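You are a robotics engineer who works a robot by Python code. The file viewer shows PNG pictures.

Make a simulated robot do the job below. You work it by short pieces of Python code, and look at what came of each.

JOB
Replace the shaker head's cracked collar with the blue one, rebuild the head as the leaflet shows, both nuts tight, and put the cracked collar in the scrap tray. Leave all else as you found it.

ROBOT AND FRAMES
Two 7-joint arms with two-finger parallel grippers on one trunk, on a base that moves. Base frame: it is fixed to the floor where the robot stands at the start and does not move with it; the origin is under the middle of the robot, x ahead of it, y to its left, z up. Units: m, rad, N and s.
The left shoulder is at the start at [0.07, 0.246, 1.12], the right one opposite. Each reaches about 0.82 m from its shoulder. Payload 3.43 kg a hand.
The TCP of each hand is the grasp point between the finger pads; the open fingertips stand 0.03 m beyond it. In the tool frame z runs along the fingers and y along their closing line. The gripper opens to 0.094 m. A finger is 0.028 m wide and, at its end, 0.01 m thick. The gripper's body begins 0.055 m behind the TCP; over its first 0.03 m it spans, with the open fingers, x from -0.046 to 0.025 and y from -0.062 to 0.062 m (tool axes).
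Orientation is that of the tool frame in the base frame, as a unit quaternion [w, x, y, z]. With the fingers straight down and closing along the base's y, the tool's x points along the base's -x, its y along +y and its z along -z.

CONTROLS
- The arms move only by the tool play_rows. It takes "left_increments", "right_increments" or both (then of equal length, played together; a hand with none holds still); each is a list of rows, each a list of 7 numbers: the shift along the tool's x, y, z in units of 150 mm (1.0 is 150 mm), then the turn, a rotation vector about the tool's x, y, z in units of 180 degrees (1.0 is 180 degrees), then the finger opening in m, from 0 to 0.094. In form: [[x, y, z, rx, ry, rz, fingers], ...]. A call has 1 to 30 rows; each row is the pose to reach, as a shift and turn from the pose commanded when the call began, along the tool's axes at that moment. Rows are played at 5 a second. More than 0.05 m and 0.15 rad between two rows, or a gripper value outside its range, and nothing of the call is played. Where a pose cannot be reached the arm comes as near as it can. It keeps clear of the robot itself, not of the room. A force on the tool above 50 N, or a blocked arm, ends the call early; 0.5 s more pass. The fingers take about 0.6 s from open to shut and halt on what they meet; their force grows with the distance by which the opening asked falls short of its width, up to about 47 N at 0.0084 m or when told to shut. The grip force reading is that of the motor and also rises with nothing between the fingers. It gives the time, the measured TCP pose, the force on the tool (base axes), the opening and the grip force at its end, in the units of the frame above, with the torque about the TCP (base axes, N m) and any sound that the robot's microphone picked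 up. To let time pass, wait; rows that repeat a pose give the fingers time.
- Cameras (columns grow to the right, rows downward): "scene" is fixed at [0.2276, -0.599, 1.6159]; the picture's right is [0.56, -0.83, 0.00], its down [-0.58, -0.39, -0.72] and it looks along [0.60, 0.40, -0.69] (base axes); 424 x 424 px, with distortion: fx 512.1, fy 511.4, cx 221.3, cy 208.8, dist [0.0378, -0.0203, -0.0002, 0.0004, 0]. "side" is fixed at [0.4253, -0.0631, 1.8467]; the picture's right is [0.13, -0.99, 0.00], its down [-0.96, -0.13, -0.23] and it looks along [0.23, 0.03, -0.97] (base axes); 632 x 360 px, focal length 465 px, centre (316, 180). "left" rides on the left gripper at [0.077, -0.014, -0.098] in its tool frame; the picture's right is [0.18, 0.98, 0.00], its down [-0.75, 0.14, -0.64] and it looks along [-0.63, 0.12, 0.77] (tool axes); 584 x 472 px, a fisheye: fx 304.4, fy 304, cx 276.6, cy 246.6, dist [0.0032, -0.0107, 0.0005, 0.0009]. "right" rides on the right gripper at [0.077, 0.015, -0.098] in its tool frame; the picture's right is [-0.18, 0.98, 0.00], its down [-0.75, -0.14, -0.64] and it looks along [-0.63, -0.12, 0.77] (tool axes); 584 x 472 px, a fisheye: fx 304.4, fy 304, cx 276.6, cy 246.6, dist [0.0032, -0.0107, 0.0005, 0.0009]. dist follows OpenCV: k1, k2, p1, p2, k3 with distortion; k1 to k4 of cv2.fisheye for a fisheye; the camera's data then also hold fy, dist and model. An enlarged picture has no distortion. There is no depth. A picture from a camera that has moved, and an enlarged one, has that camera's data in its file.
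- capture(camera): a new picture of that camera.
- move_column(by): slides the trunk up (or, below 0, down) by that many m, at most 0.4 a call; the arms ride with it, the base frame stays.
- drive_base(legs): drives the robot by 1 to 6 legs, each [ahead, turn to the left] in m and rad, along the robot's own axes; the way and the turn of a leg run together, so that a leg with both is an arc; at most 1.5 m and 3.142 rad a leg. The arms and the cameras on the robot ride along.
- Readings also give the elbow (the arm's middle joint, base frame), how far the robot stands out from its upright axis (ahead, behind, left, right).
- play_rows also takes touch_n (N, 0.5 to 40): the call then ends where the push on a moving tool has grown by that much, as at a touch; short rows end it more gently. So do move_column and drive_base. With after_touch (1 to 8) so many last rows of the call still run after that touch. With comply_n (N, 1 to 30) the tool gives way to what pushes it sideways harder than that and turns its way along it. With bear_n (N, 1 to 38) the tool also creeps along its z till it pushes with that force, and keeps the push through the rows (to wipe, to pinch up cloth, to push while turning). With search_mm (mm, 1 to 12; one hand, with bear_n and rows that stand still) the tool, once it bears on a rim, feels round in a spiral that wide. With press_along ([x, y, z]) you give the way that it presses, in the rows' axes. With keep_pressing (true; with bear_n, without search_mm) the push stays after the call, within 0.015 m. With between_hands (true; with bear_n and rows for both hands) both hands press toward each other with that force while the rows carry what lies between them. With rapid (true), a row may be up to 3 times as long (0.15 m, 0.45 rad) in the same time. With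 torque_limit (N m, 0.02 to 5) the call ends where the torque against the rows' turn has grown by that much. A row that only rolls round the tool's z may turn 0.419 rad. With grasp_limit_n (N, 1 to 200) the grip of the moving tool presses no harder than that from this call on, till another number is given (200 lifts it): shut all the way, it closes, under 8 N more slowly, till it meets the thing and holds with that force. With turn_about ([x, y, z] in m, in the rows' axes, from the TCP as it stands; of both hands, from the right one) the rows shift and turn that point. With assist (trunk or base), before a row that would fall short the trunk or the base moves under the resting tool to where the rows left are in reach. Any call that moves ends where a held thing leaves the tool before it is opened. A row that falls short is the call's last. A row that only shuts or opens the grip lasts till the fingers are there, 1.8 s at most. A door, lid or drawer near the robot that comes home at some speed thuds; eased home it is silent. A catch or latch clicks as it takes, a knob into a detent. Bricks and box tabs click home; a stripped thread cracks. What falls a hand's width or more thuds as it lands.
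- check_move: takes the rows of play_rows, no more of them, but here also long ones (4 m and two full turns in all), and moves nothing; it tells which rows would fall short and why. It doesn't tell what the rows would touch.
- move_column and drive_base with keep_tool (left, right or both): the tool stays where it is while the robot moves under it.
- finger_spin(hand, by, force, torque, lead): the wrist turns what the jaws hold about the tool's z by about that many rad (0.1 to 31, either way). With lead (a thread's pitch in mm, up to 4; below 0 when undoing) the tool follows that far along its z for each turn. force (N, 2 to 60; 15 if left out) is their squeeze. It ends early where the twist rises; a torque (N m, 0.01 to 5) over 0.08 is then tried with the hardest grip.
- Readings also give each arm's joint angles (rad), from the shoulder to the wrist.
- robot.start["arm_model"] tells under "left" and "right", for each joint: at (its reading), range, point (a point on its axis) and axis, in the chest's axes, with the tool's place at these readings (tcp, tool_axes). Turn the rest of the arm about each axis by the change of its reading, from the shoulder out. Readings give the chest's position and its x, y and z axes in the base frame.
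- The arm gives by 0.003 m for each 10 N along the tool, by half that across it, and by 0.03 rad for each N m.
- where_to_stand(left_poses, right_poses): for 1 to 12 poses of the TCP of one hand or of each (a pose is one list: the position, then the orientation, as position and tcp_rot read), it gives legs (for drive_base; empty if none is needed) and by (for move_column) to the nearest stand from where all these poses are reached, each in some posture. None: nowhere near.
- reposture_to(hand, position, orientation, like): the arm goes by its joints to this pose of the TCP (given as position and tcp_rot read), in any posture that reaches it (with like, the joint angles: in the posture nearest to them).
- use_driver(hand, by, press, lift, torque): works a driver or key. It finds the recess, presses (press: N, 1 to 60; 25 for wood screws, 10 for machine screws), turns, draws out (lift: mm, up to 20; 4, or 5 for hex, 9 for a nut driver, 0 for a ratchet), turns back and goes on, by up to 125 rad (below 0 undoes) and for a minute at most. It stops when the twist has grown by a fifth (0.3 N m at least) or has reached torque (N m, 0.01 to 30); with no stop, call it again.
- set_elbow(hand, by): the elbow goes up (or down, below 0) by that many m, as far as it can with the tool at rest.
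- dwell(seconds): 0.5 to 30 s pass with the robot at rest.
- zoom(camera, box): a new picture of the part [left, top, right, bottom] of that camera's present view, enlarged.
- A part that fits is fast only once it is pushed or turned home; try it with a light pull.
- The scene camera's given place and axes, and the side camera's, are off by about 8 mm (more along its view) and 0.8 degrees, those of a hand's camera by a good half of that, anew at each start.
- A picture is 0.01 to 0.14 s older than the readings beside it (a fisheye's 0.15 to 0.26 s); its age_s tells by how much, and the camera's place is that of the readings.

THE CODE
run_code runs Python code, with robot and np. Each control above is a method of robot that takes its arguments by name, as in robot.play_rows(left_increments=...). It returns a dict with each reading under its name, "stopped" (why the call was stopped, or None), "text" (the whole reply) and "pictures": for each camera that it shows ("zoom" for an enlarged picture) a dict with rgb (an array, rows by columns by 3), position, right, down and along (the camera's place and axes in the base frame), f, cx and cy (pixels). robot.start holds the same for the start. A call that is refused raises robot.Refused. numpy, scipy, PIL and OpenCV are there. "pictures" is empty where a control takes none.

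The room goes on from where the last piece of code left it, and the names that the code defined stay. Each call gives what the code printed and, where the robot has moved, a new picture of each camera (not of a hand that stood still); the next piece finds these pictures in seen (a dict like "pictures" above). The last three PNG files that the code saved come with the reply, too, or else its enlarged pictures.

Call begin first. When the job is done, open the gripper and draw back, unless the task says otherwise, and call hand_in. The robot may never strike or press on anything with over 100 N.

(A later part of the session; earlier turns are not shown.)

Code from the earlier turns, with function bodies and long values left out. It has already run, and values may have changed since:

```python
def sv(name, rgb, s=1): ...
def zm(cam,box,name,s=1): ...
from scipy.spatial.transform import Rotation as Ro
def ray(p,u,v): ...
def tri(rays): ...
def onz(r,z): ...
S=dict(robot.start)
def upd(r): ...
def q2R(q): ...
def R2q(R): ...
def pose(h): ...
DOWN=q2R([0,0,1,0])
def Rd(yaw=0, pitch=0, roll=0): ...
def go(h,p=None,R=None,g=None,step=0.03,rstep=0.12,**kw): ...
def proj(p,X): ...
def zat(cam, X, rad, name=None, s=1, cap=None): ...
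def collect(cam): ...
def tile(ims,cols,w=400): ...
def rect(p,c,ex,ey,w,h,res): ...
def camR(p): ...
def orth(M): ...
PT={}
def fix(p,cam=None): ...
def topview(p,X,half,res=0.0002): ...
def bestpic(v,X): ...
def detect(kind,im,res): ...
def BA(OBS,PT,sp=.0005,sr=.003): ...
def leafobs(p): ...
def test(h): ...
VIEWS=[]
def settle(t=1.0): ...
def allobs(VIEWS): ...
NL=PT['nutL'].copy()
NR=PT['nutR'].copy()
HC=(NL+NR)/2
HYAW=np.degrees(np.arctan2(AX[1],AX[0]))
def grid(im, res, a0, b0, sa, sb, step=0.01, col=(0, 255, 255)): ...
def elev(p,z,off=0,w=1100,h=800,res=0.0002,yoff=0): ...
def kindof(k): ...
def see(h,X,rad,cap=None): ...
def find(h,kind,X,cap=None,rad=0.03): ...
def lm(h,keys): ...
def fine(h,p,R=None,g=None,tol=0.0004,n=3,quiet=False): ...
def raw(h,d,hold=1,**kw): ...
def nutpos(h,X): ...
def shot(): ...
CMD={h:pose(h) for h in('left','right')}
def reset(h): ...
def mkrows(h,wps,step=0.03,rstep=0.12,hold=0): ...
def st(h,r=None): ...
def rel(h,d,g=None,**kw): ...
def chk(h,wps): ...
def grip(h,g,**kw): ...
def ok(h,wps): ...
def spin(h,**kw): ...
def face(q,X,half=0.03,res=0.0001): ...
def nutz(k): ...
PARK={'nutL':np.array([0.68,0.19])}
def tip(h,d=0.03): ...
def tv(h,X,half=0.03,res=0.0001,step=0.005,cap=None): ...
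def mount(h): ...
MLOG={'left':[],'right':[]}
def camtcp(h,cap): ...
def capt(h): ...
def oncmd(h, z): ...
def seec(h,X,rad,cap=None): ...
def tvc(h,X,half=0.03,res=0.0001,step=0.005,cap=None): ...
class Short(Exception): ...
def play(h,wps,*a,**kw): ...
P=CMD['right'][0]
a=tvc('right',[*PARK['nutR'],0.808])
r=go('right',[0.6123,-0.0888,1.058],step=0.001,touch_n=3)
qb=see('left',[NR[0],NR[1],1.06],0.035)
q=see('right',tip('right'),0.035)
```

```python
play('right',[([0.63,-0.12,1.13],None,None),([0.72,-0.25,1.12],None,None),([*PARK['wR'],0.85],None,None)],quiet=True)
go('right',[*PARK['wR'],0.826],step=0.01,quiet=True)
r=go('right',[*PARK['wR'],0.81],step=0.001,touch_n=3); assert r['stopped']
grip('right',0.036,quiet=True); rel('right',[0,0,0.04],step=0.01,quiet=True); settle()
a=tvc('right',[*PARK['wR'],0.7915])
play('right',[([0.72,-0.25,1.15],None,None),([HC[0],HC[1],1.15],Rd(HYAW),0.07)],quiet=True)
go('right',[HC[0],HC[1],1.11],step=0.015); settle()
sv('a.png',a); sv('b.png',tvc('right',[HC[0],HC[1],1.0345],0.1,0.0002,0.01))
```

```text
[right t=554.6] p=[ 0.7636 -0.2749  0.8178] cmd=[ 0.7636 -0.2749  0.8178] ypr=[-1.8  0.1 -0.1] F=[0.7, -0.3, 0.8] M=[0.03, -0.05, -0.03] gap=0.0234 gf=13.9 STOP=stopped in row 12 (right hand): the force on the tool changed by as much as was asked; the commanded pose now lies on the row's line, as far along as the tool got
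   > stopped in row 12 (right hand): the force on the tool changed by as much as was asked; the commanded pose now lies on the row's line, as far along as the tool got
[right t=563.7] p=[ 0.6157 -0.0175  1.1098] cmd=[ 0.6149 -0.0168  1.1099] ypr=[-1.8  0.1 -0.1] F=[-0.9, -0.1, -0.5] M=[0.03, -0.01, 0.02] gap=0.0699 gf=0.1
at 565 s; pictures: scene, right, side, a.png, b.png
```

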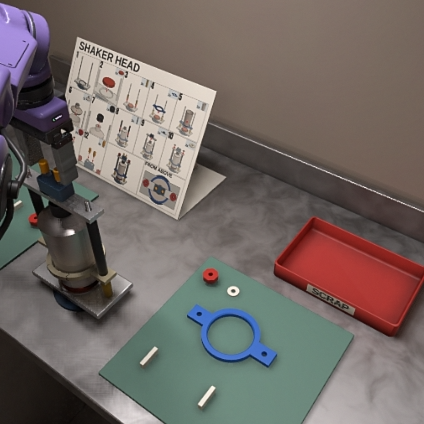

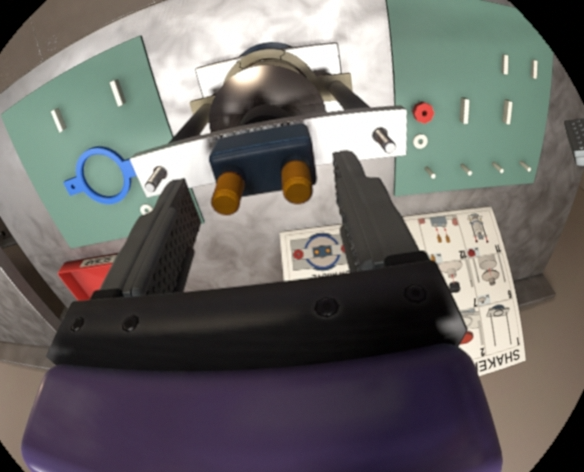

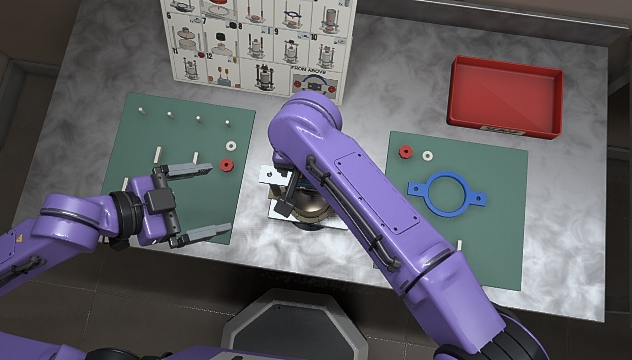

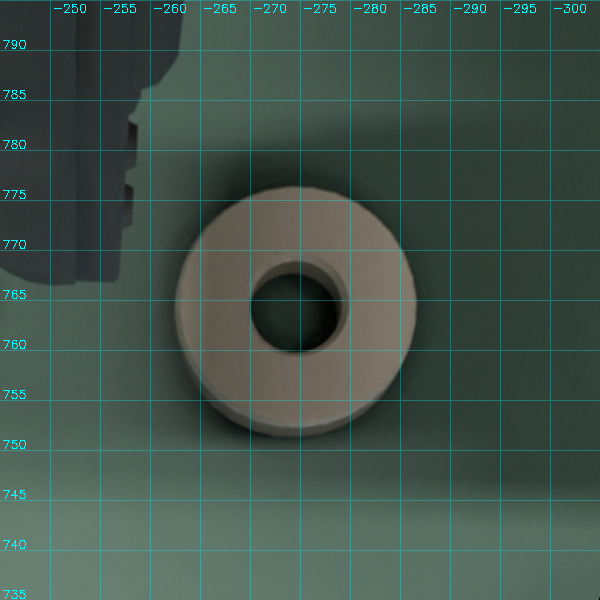

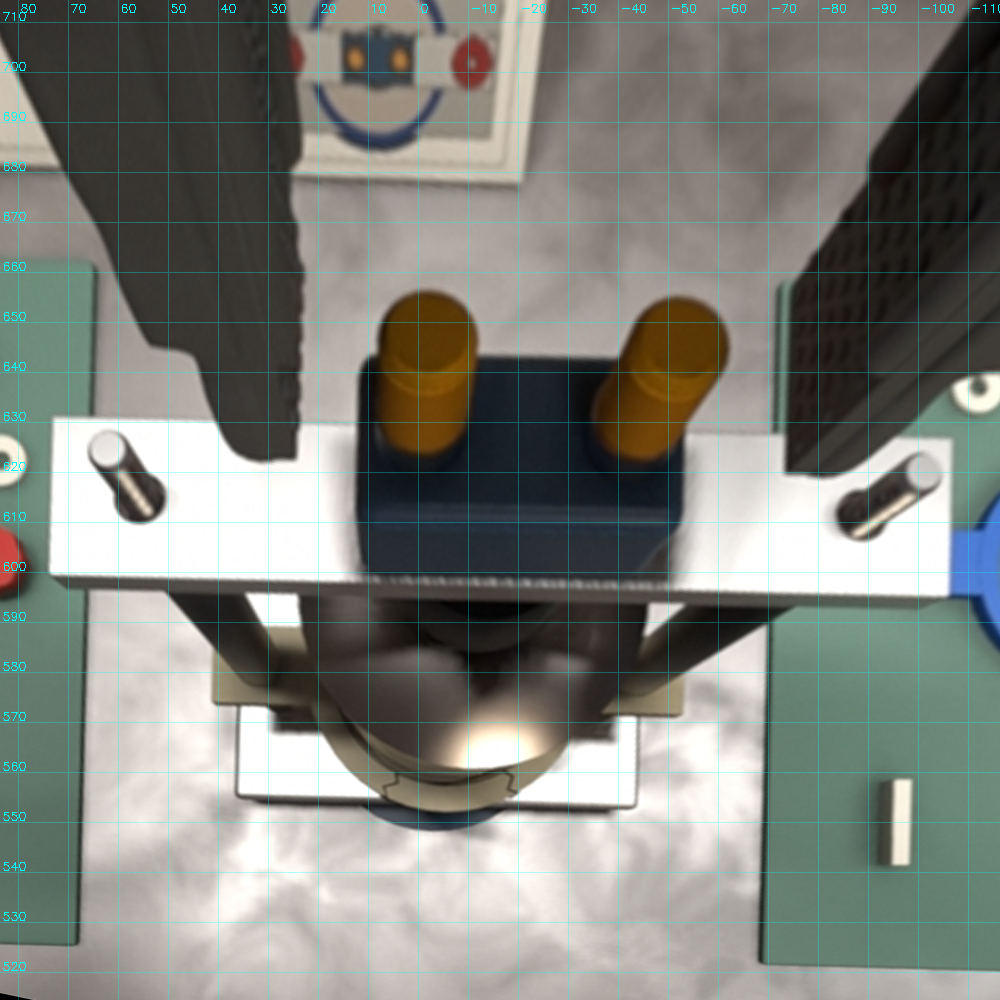

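```python
PARK['wR']=np.array([0.7643,-0.2747])
go('right',[0.6137,-0.0166,1.0705],step=0.008,touch_n=5)
grip('right',0.0); settle()
BARG=CMD['right']
def holes_pics(h,z,half=0.02,res=0.0001):
    cap=capt(h); return np.hstack([tvc(h,[X[0],X[1],z],half,res,0.005,cap) for X in (NL,NR)])
a=holes_pics('right',1.0345)
rel('right',[0,0,0.005],step=0.001,touch_n=12); rel('right',[0,0,0.03],step=0.003,touch_n=12); settle()
b=holes_pics('right',1.0345+CMD['right'][0][2]-BARG[0][2])
sv('a.png',np.vstack([a,b]))
q=see('left',[HC[0],HC[1],1.05],0.1); sv('b.png',q['rgb'][::-1,::-1],1.5)
```

```text
[right t=566.9] p=[ 0.6135 -0.0177  1.0704] cmd=[ 0.6136 -0.0169  1.0705] ypr=[-1.8  0.1 -0.1] F=[-0.1, -0.1, 0.9] M=[0.02, 0.0, 0.02] gap=0.0699 gf=0.0
[right t=568.5] p=[ 0.614  -0.0174  1.0704] cmd=[ 0.6136 -0.0169  1.0705] ypr=[-1.5  0.   0.1] F=[0.2, -0.5, -0.1] M=[0.02, 0.07, 0.0] gap=0.0553 gf=46.8
[right t=571.1] p=[ 0.6135 -0.0173  1.0762] cmd=[ 0.6136 -0.017   1.0757] ypr=[-1.5  0.   0. ] F=[-0.5, 0.1, -2.6] M=[0.01, -0.01, -0.01] gap=0.0553 gf=46.9
[right t=574.4] p=[ 0.6139 -0.0172  1.1037] cmd=[ 0.6137 -0.0171  1.1051] ypr=[-1.5  0.   0. ] F=[1.2, -0.3, -2.5] M=[-0.01, 0.0, -0.01] gap=0.0553 gf=47.0
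at 575 s; pictures: scene, right, side, a.png, b.png
```

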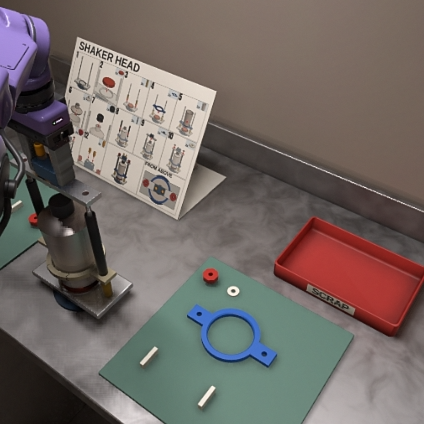

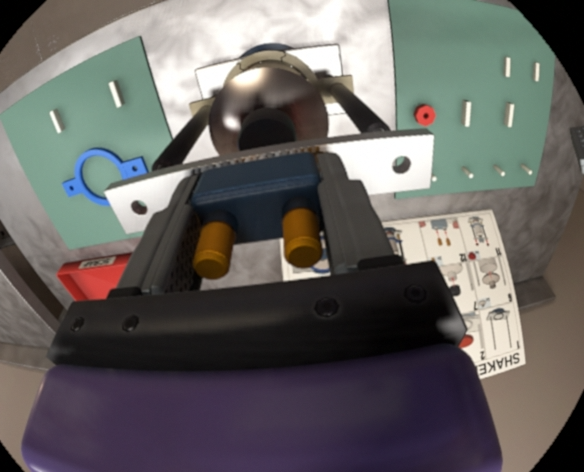

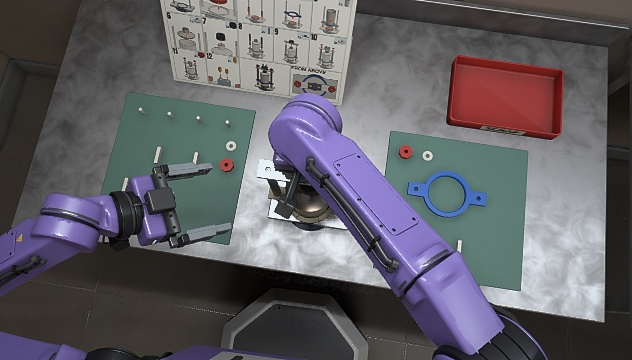

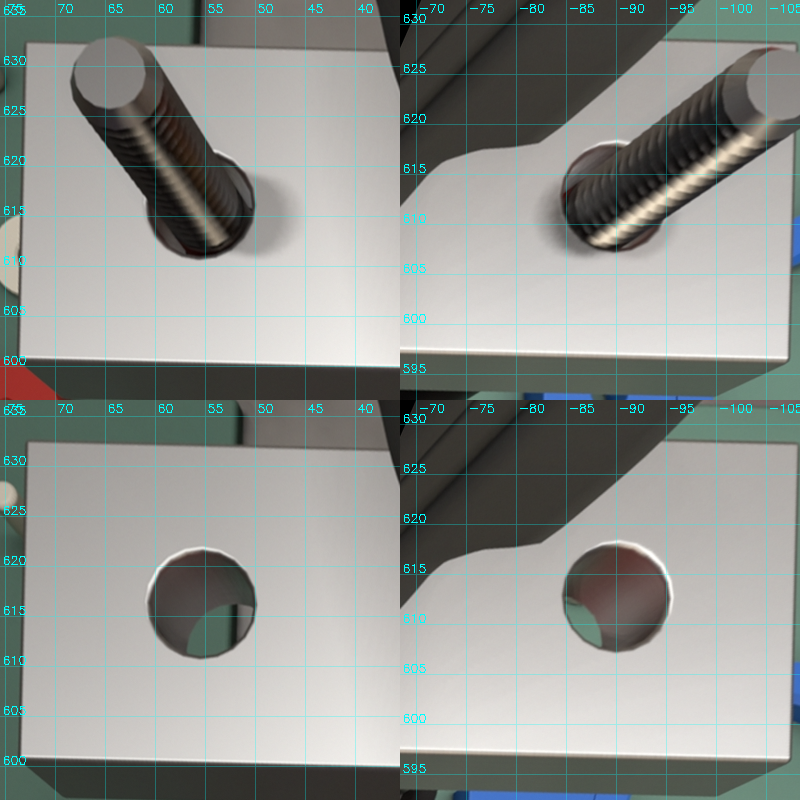

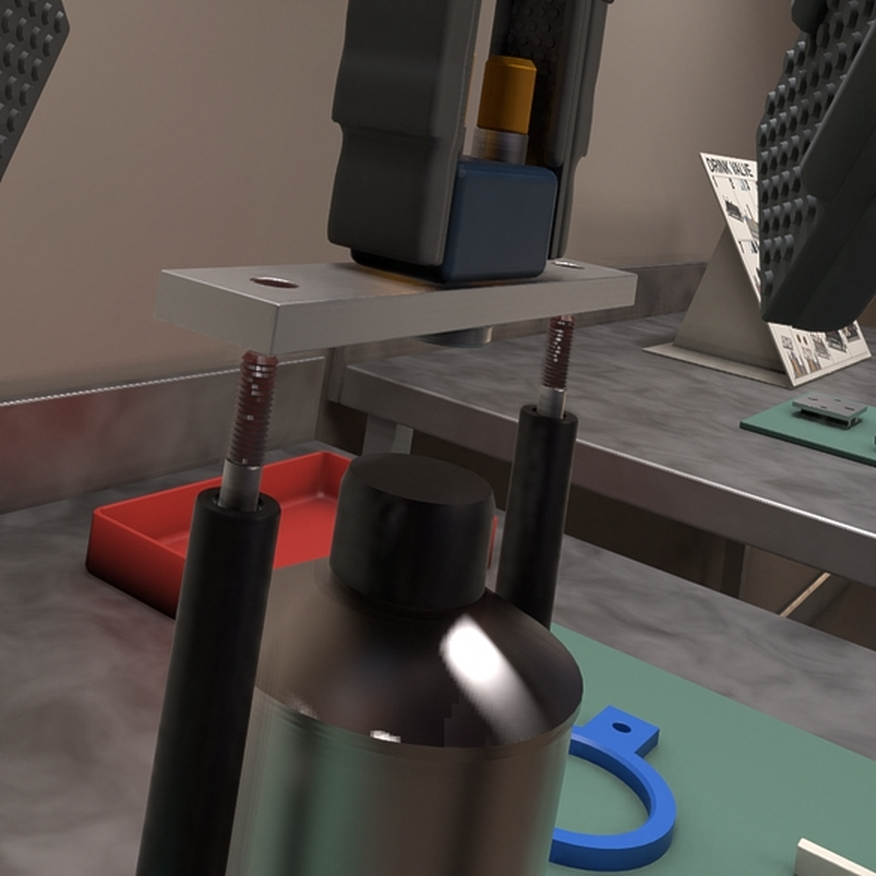

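```python
PARK['bar']=((PT['rE']+PT['rF'])/2)[:2]
rel('right',[0,0,0.035],step=0.012,quiet=True)
play('right',[([0.58,-0.29,1.14],None,None),([*PARK['bar'],0.88],None,None)],step=0.025,quiet=True)
go('right',[*PARK['bar'],0.858],step=0.01,quiet=True)
r=go('right',[*PARK['bar'],0.84],step=0.001,touch_n=5); assert r['stopped']
settle(0.6); st('right'); BARP=CMD['right']
sv('a.png',tvc('right',[*PARK['bar'],0.812],0.1,0.0002,0.01))
```

```text
[right t=586.2] p=[ 0.556  -0.2964  0.847 ] cmd=[ 0.556  -0.2964  0.847 ] ypr=[-1.5  0.   0.1] F=[-0.5, 0.2, -1.8] M=[0.04, 0.0, 0.02] gap=0.0553 gf=46.9 STOP=stopped in row 15 (right hand): the force on the tool changed by as much as was asked; the commanded pose now lies on the row's line, as far along as the tool got
   > stopped in row 15 (right hand): the force on the tool changed by as much as was asked; the commanded pose now lies on the row's line, as far along as the tool got
[right t=586.8] p=[ 0.5561 -0.2965  0.847 ] cmd=[ 0.556  -0.2964  0.847 ] ypr=[-1.5  0.   0.1] F=[0.0, 0.8, -3.6] M=[-0.02, 0.0, 0.01] gap=0.0553 gf=47.1
at 587 s; pictures: scene, right, side, a.png
```

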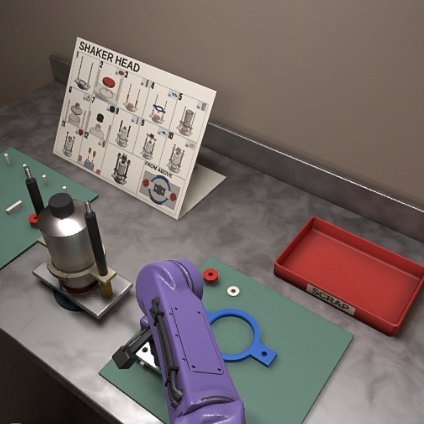

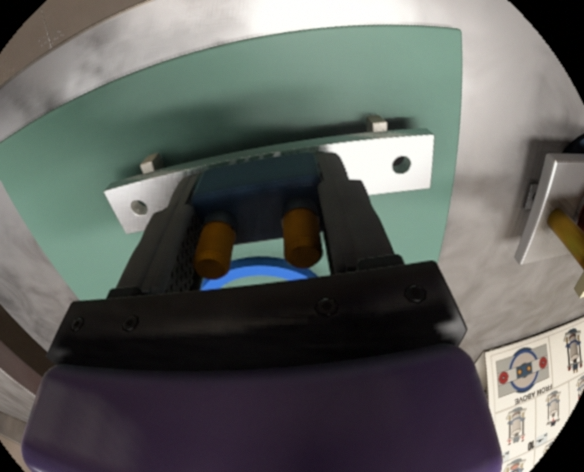

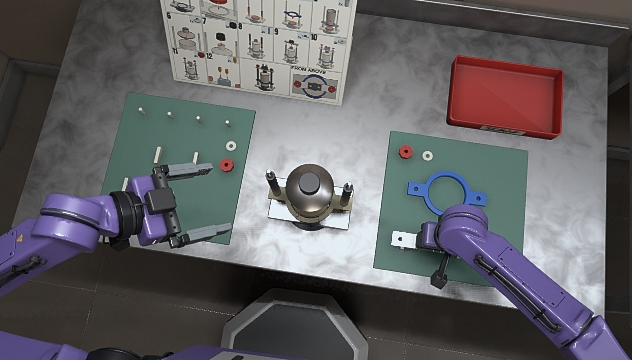

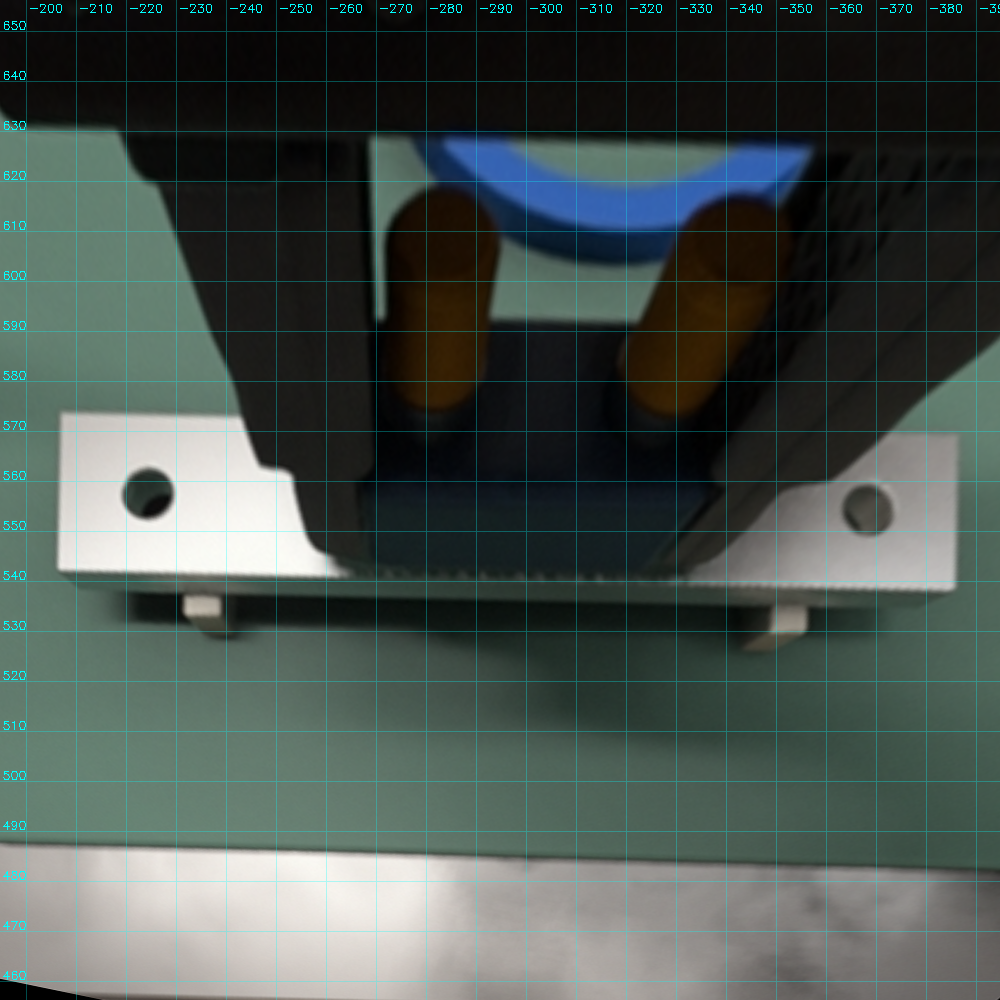

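```python
grip('right',0.07,quiet=True); rel('right',[0,0,0.08],step=0.015,quiet=True)
go('right',[0.56,-0.3,1.1],Rd(HYAW),0.094,quiet=True)
go('left',[0.58,0.15,1.14],Rd(-20,15),quiet=True)
r=upd(robot.move_column(by=0.08)); reset('left'); reset('right'); print(S['chest position'])
go('left',[NL[0],NL[1],1.12],Rd(HYAW),0.03); settle()
sv('a.png',np.hstack([tvc('left',[NL[0],NL[1],1.055],0.02),tvc('left',[NL[0],NL[1],1.0245],0.02)]))
ok('left',[([NL[0],NL[1],1.23],None,None),([0.78,0.27,1.23],None,None),([0.783,0.2735,0.94],None,None),([NR[0],NR[1],1.23],None,None)])
```

```text
[0.1686, -0.0007, 1.1569]
[left t=596.7] p=[0.6141 0.0568 1.1211] cmd=[0.6159 0.0559 1.1203] ypr=[-1.6  0.5  0.1] F=[0.0, 0.0, -0.2] M=[-0.05, -0.04, -0.02] gap=0.0299 gf=0.0
every row is in reach
at 598 s; pictures: scene, right, left, side, a.png
```

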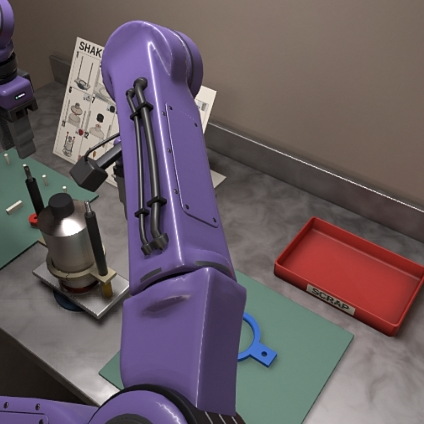

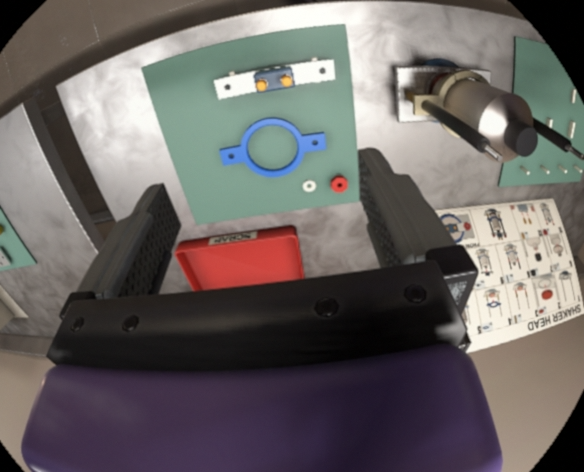

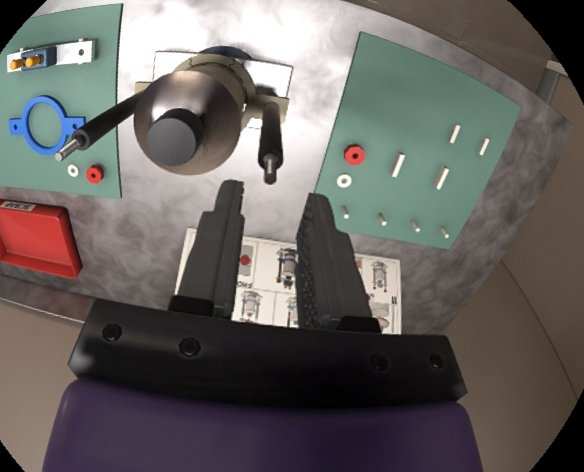

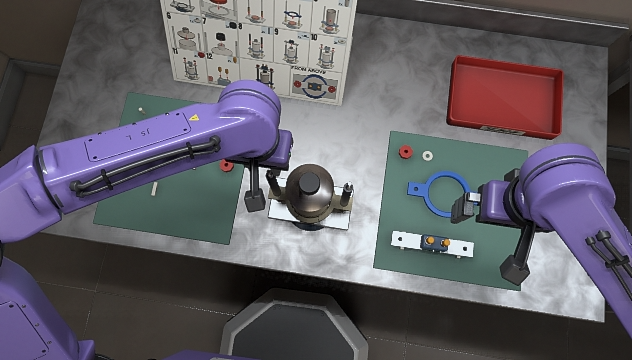

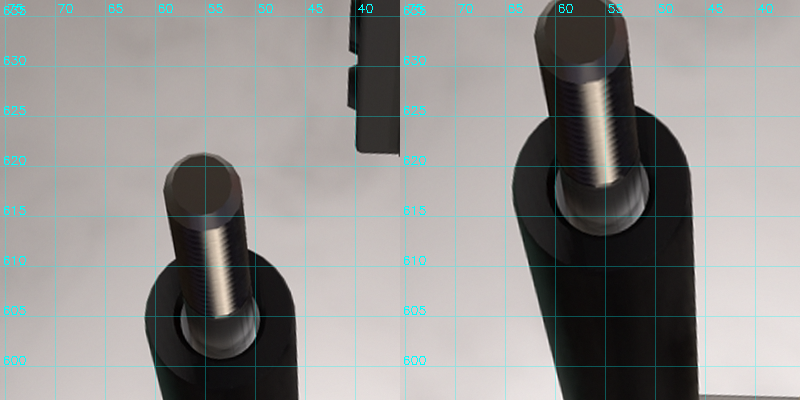

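```python
TL=[([0.58,0.05,1.2],Rd(0,0)),([0.6,0.1,1.2],Rd(40,10)),([0.62,0.04,1.18],Rd(0,25)),([0.58,0.12,1.18],Rd(-45,15)),([0.62,0.1,1.18],Rd(-90,0)),([0.6,0.2,1.2],Rd(-30,-10)),([0.66,0.27,1.04],Rd(-30,10)),([0.66,0.28,1.0],Rd(-100,0)),([0.70,0.32,0.97],Rd(0,0)),([0.66,0.32,1.0],Rd(50,0))]
TR=[([0.59,-0.06,1.22],Rd(0,0)),([0.58,-0.16,1.2],Rd(45,15)),([0.62,-0.13,1.18],Rd(90,0)),([0.62,-0.08,1.18],Rd(0,25)),([0.6,-0.1,1.2],Rd(-35,10)),([0.6,-0.22,1.2],Rd(35,-10)),([0.64,-0.28,1.04],Rd(30,10)),([0.62,-0.29,1.0],Rd(100,0)),([0.66,-0.32,0.97],Rd(0,0)),([0.64,-0.32,1.0],Rd(-50,0))]
for h,T,V in(('left',TL,VIEWS[:10]),('right',TR,VIEWS[10:20])):
    E=[]
    for (P,R),v in zip(T,V):
        p,Rc=camtcp(h,v['full']); E.append(np.r_[R.inv().apply(p-P),(R.inv()*Rc).as_rotvec()])
    E=np.array(E)*1000; print(h,E.mean(0),E.std(0)); M=np.unique(np.round(np.array(MLOG[h]),5),axis=0)*1000; print('  log',len(M),M.mean(0),M.std(0))
def ypr(R): return np.round((R*DOWN.inv()).as_euler('ZYX',degrees=True),2)
p,R=camtcp('left',capt('left')); print(p,ypr(R),ypr(CMD['left'][1]))
```

```text
left [ 1.6149 -0.8406  0.0479  0.4169 -0.2567 40.8232] [  3.6524   2.798    2.0391   3.2589   3.9873 122.9556]
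  log 1 [-0.02  0.9   0.4  -0.43  2.86  1.72] [0. 0. 0. 0. 0. 0.]
right [-0.4792  0.0311  0.1024 -0.9102  1.2793  0.0027] [0.9072 1.2545 0.9552 3.6702 3.4286 3.5242]
  log 9 [-0.7211  0.6656  0.2567  0.1611  2.8233  0.7133] [1.0909 0.9591 0.8737 1.6552 1.5429 1.9274]
[0.6142 0.0575 1.1208] [-1.82  0.4   0.14] [-1.67  0.14  0.03]
at 598 s; pictures: none, as the robot has not moved
```

```python
def sync(h,wait=0.8):
    # blend commanded pose with the camera-derived and read poses (hand at rest, unloaded)
    if wait: settle(wait)
    cap=capt(h); pc,Rc=camtcp(h,cap); pr,Rr=pose(h); p,R=CMD[h]
    CMD[h]=(0.45*pc+0.2*pr+0.35*p, R*Ro.from_rotvec(0.7*(R.inv()*Rc).as_rotvec()+0.15*(R.inv()*Rr).as_rotvec()))
    return cap
def trim(h,p,R,n=2):
    for i in range(n):
        sync(h); go(h,p,R,quiet=True,gain=0)
    settle(0.8); pc,Rc=camtcp(h,capt(h)); print('  trim',h,'cam',pc,ypr(Rc),'read',pose(h)[0],ypr(pose(h)[1]))
R0=Rd(HYAW)
trim('left',[NL[0],NL[1],1.10],R0)
a=tvc('left',[NL[0],NL[1],1.0245],0.02)
go('left',[NL[0],NL[1],1.03],R0,step=0.005,touch_n=5); settle()
b=tvc('left',[NL[0],NL[1],1.0245],0.02)
sv('a.png',np.hstack([a,b]))
```

```text
trim left cam [0.6165 0.0573 1.0983] [-1.39 -0.01  0.17] read [0.6169 0.0554 1.0995] [-1.38 -0.23  0.12]
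[left t=605.0] p=[0.6184 0.0561 1.0297] cmd=[0.6172 0.0557 1.0299] ypr=[-1.6 -0.1  0.2] F=[0.2, 0.4, -1.3] M=[-0.02, 0.0, 0.03] gap=0.0299 gf=0.1
at 606 s; pictures: scene, left, side, a.png
```

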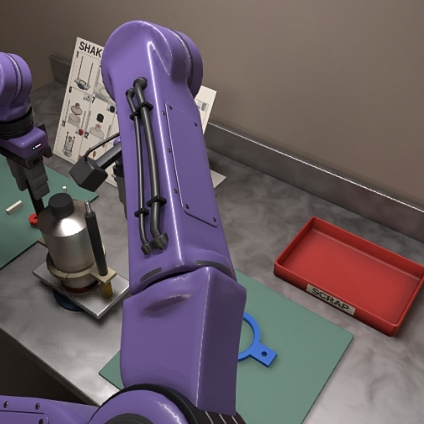

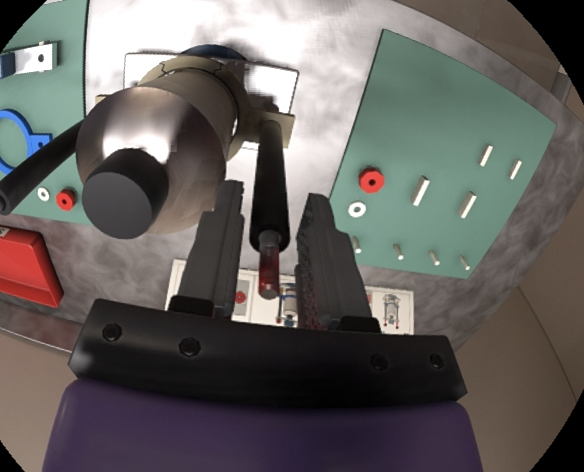

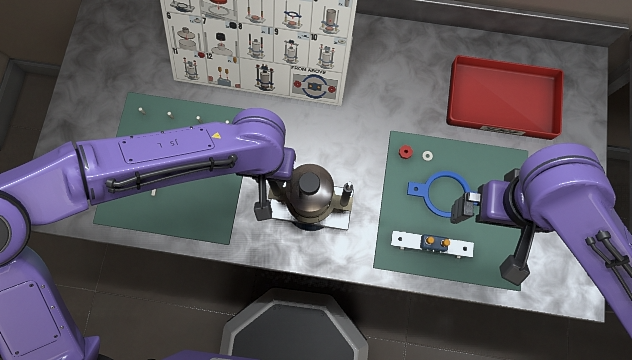

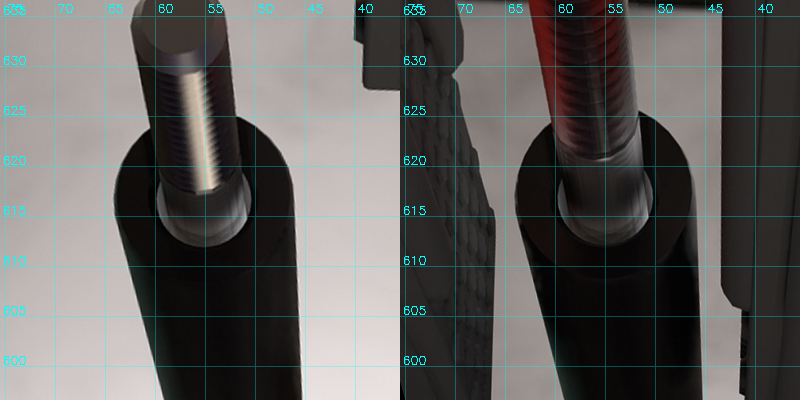

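```python
grip('left',0.012); SLG={'L':CMD['left']}
P=CMD['left'][0].copy()
r=go('left',P+[0,0,0.09],step=0.005,touch_n=10); assert not r['stopped']
r=go('left',P+[0,0,0.195],step=0.005,touch_n=10); assert not r['stopped']
settle()
zb=CMD['left'][0][2]-0.155
a=tvc('left',[NL[0],NL[1],zb],0.02)
q=see('scene',[NL[0],NL[1],1.12],0.09); sv('a.png',tile([a,q['rgb']],2,600))
```

```text
[left t=607.2] p=[0.6186 0.0557 1.0296] cmd=[0.6172 0.0557 1.0299] ypr=[-1.5  0.   0.2] F=[0.0, -0.4, 0.2] M=[0.03, -0.01, 0.0] gap=0.0172 gf=27.9
[left t=611.4] p=[0.6205 0.0561 1.1183] cmd=[0.6182 0.0558 1.1194] ypr=[-1.5  0.   0.2] F=[-0.2, -0.5, -0.3] M=[0.02, 0.0, 0.0] gap=0.0172 gf=28.1
[left t=616.3] p=[0.6178 0.0563 1.2246] cmd=[0.6173 0.0559 1.2248] ypr=[-1.5  0.   0.2] F=[-0.3, 0.1, 0.3] M=[-0.02, -0.01, 0.01] gap=0.0172 gf=28.1
at 617 s; pictures: scene, left, side, a.png
```

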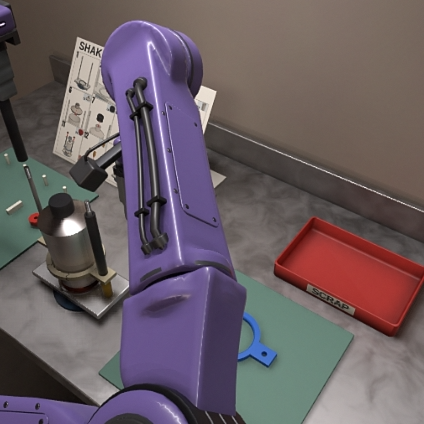

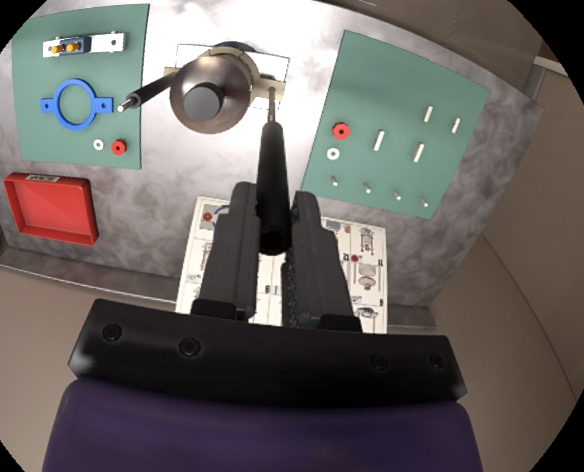

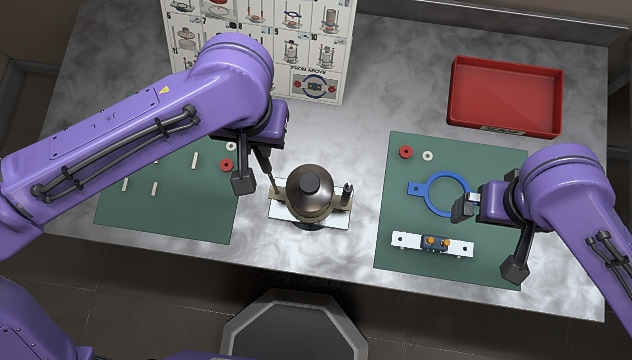

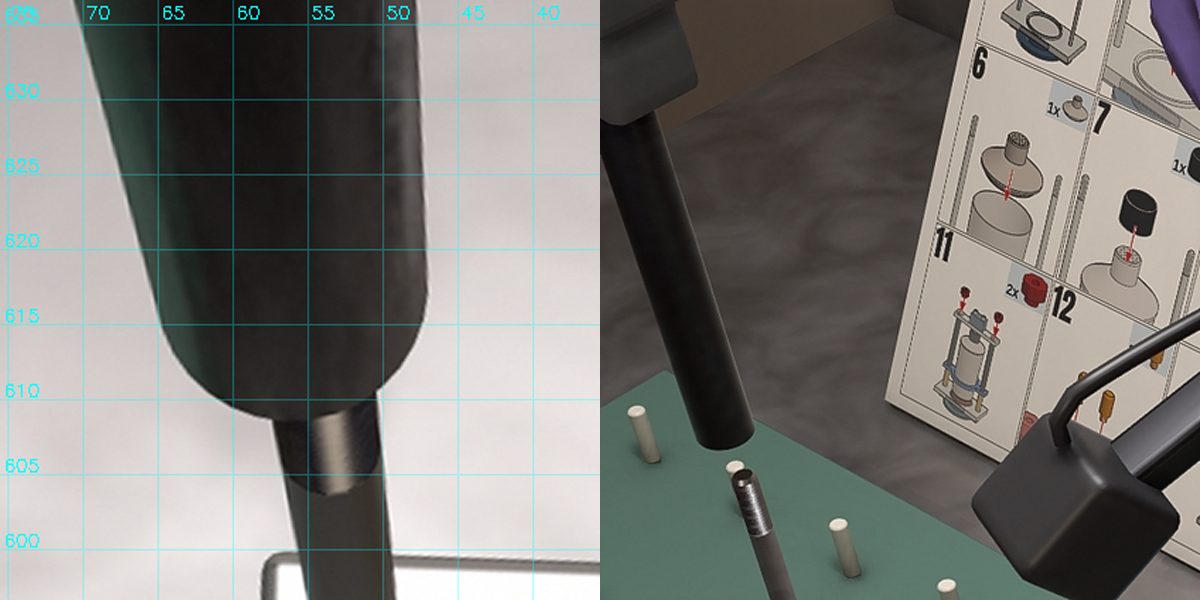

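```python
def over_peg(k):
    X=PT[k]; P=CMD['left'][0]
    play('left',[([0.70,0.2,1.235],None,None),([X[0],X[1],1.15],None,None),([X[0],X[1],1.01],None,None)],step=0.025,quiet=True)
    trim('left',[X[0],X[1],0.995],R0)
    cap=capt('left'); zb=CMD['left'][0][2]-0.155
    ims=[tvc('left',[X[0],X[1],zb],0.02,cap=cap)]+[tvc('left',PT[j],0.02,cap=cap) for j in ('peg1','peg2','peg3','peg4')]
    sv('a.png',tile(ims,3,400))
over_peg('peg3')
```

```text
trim left cam [0.7846 0.3438 0.9949] [-1.89  0.01  0.22] read [0.7856 0.3435 0.9953] [-1.95  0.    0.23]
at 626 s; pictures: scene, left, side, a.png
```

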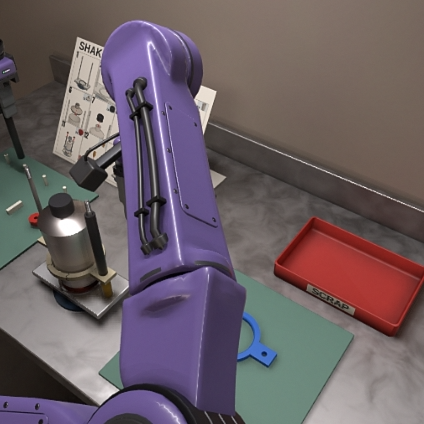

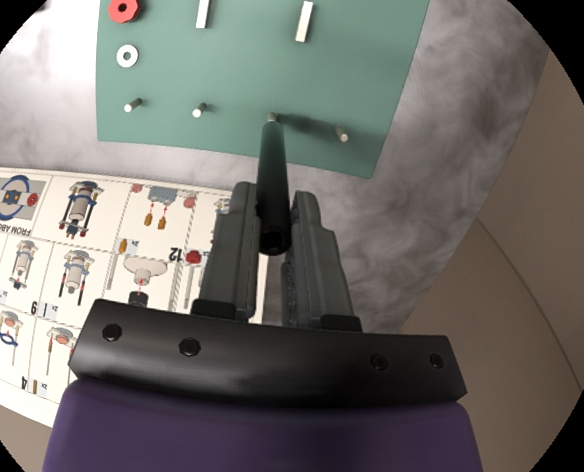

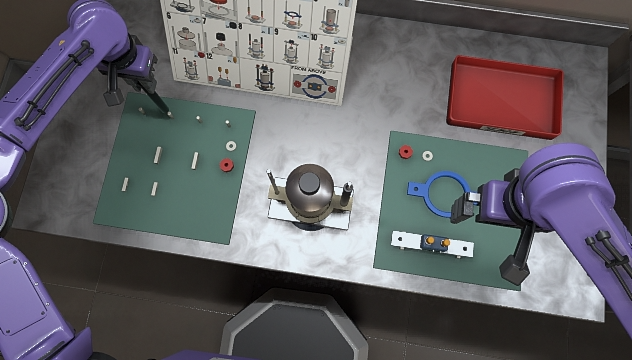

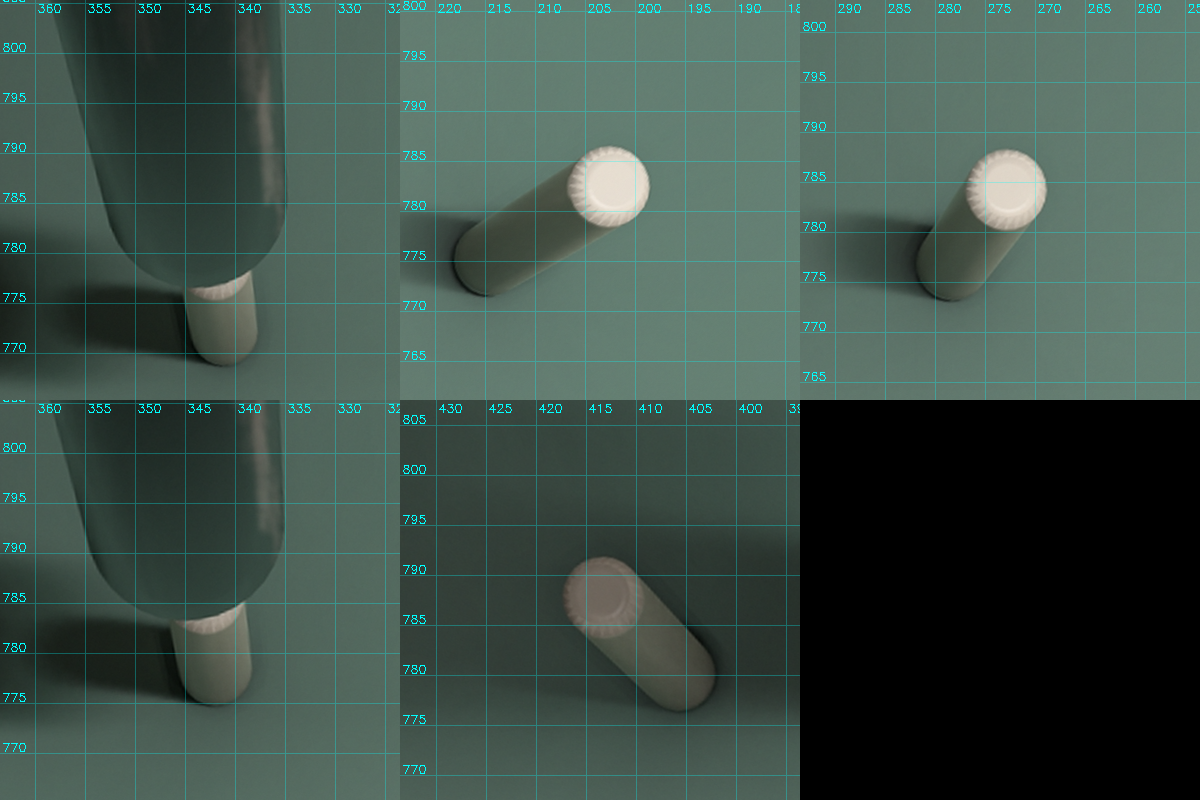

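```python
P=CMD['left'][0]+[0.0004,-0.0007,0]
go('left',[P[0],P[1],0.978],step=0.005,gain=0,quiet=True)
r=go('left',[P[0],P[1],0.936],step=0.0015,touch_n=4); settle(0.6); st('left')
sv('a.png',tvc('left',[P[0],P[1],0.7875],0.02))
```

```text
[left t=633.1] p=[0.787 0.343 0.94 ] cmd=[0.787 0.343 0.94 ] ypr=[-1.9  0.1  0.1] F=[1.1, 1.2, 0.6] M=[0.1, -0.05, 0.01] gap=0.0172 gf=27.9 STOP=stopped in row 28 (left hand): the force on the tool changed by as much as was asked; the commanded pose now lies on the row's line, as far along as the tool got
   > stopped in row 28 (left hand): the force on the tool changed by as much as was asked; the commanded pose now lies on the row's line, as far along as the tool got
[left t=633.7] p=[0.7866 0.3429 0.94  ] cmd=[0.787 0.343 0.94 ] ypr=[-1.9  0.   0.2] F=[1.5, 0.7, 0.8] M=[0.12, -0.16, 0.0] gap=0.0172 gf=27.6
at 634 s; pictures: scene, left, side, a.png
```

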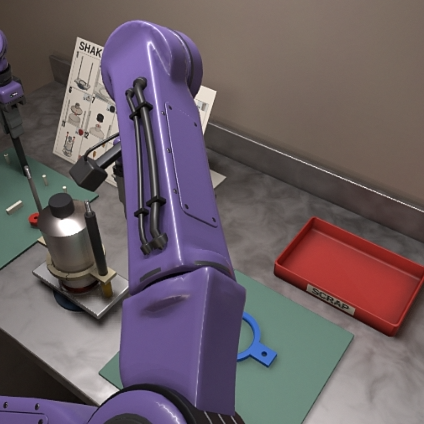

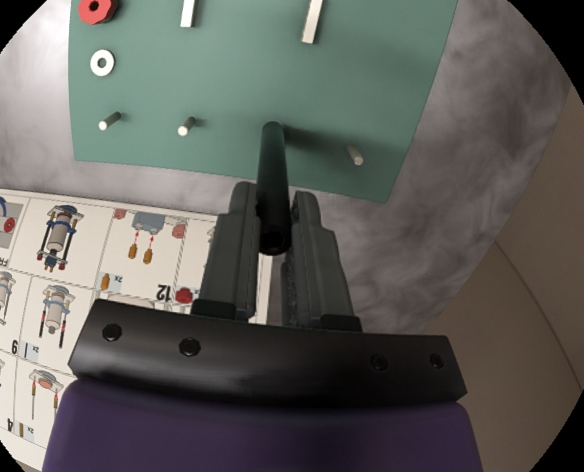

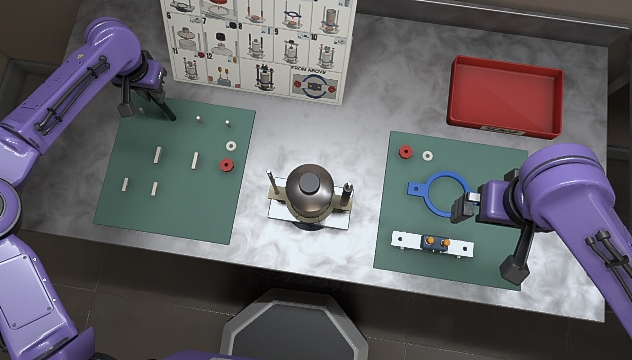

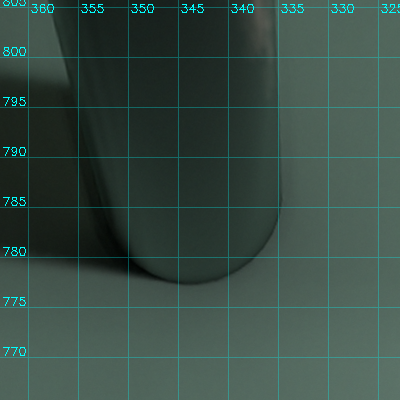

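```python
SLP={'L':CMD['left']}
grip('left',0.032,quiet=True); rel('left',[0,0,0.06],step=0.012,quiet=True); settle()
a=tvc('left',[*PT['peg3'][:2],0.935],0.02)
play('left',[([0.76,0.33,1.13],None,None),([NR[0],NR[1],1.13],R0,0.03)],quiet=True)
trim('left',[NR[0],NR[1],1.10],R0)
b=tvc('left',[NR[0],NR[1],1.0245],0.02); sv('a.png',np.hstack([a,b]))
```

```text
trim left cam [ 0.613  -0.0887  1.0998] [-1.71  0.13 -0.18] read [ 0.6134 -0.0876  1.1013] [-1.72  0.11 -0.23]
at 646 s; pictures: scene, left, side, a.png
```

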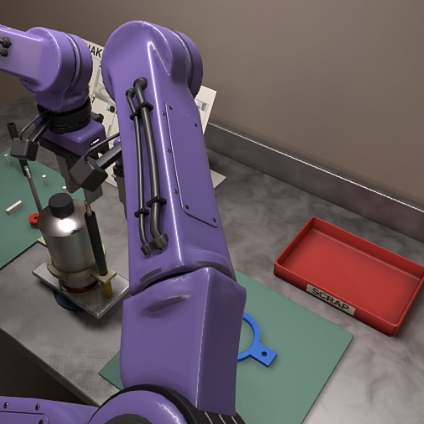

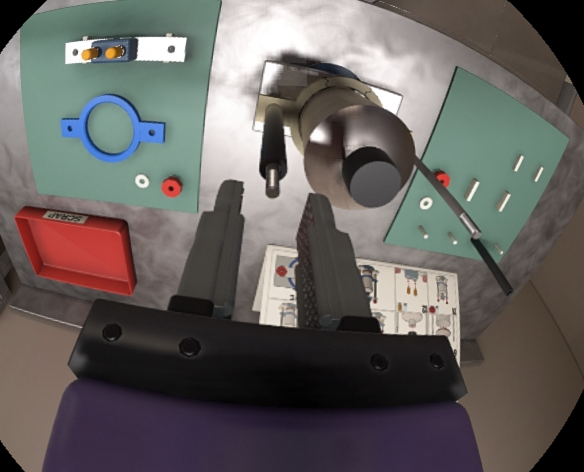

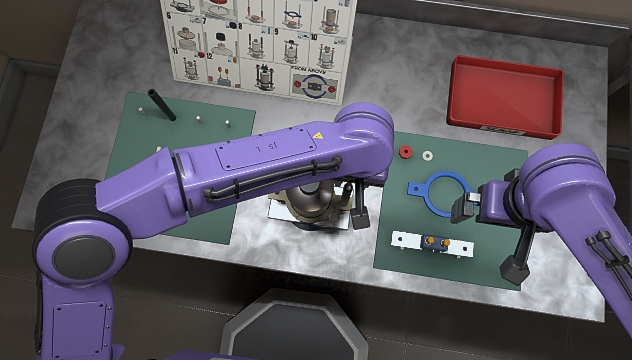

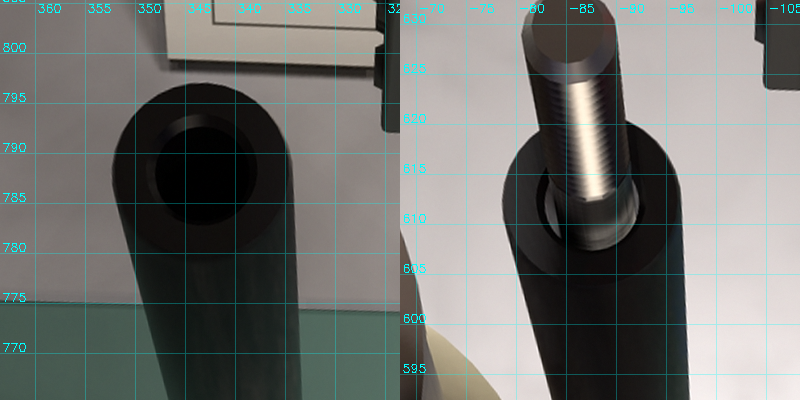

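```python
go('left',[0.6123,-0.0877,1.03],R0,step=0.005,touch_n=5,gain=0)
grip('left',0.012); SLG['R']=CMD['left']
P=CMD['left'][0].copy()
r=go('left',P+[0,0,0.09],step=0.005,touch_n=10,gain=0); assert not r['stopped']
r=go('left',P+[0,0,0.2],step=0.005,touch_n=10,gain=0); assert not r['stopped']
settle(); a=tvc('left',[NR[0],NR[1],CMD['left'][0][2]-0.153],0.02); sv('b.png',a)
go('left',[0.68,-0.06,1.24],step=0.02,quiet=True) if ok('left',[([0.68,-0.06,1.24],None,None)]) else go('left',[0.62,-0.08,1.245],quiet=True)
def over_peg(k):
    X=PT[k]
    play('left',[([0.68,0.12,1.245],None,None),([X[0],X[1],1.15],None,None),([X[0],X[1],1.01],None,None)],step=0.025,quiet=True)
    trim('left',[X[0],X[1],0.995],R0)
    cap=capt('left'); zb=CMD['left'][0][2]-0.153
    ims=[tvc('left',[X[0],X[1],zb],0.02,cap=cap)]+[tvc('left',PT[j],0.02,cap=cap) for j in ('peg1','peg2')]
    sv('a.png',tile(ims,3,400))
over_peg('peg1')
```

```text
[left t=649.2] p=[ 0.6129 -0.0879  1.0296] cmd=[ 0.6123 -0.0877  1.03  ] ypr=[-1.7  0.1 -0.2] F=[0.3, -0.3, -0.3] M=[0.02, -0.03, 0.01] gap=0.0298 gf=0.1
[left t=650.4] p=[ 0.6132 -0.0881  1.0296] cmd=[ 0.6123 -0.0877  1.03  ] ypr=[-1.7  0.2 -0.1] F=[-0.3, 0.5, 0.6] M=[0.01, 0.01, 0.01] gap=0.0167 gf=28.1
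[left t=654.5] p=[ 0.6136 -0.0885  1.1201] cmd=[ 0.6123 -0.0877  1.12  ] ypr=[-1.7  0.1 -0.1] F=[-0.2, 0.2, -0.8] M=[-0.01, 0.0, -0.03] gap=0.0167 gf=28.3
[left t=659.5] p=[ 0.6135 -0.087   1.2303] cmd=[ 0.6123 -0.0877  1.23  ] ypr=[-1.7  0.1 -0.1] F=[0.0, 0.0, 0.1] M=[-0.02, 0.02, 0.01] gap=0.0167 gf=27.9
every row is in reach
  trim left cam [0.7793 0.2044 0.995 ] [-1.89 -0.13  0.1 ] read [0.7803 0.2037 0.9943] [-1.83 -0.11  0.12]
at 670 s; pictures: scene, left, side, b.png, a.png
```

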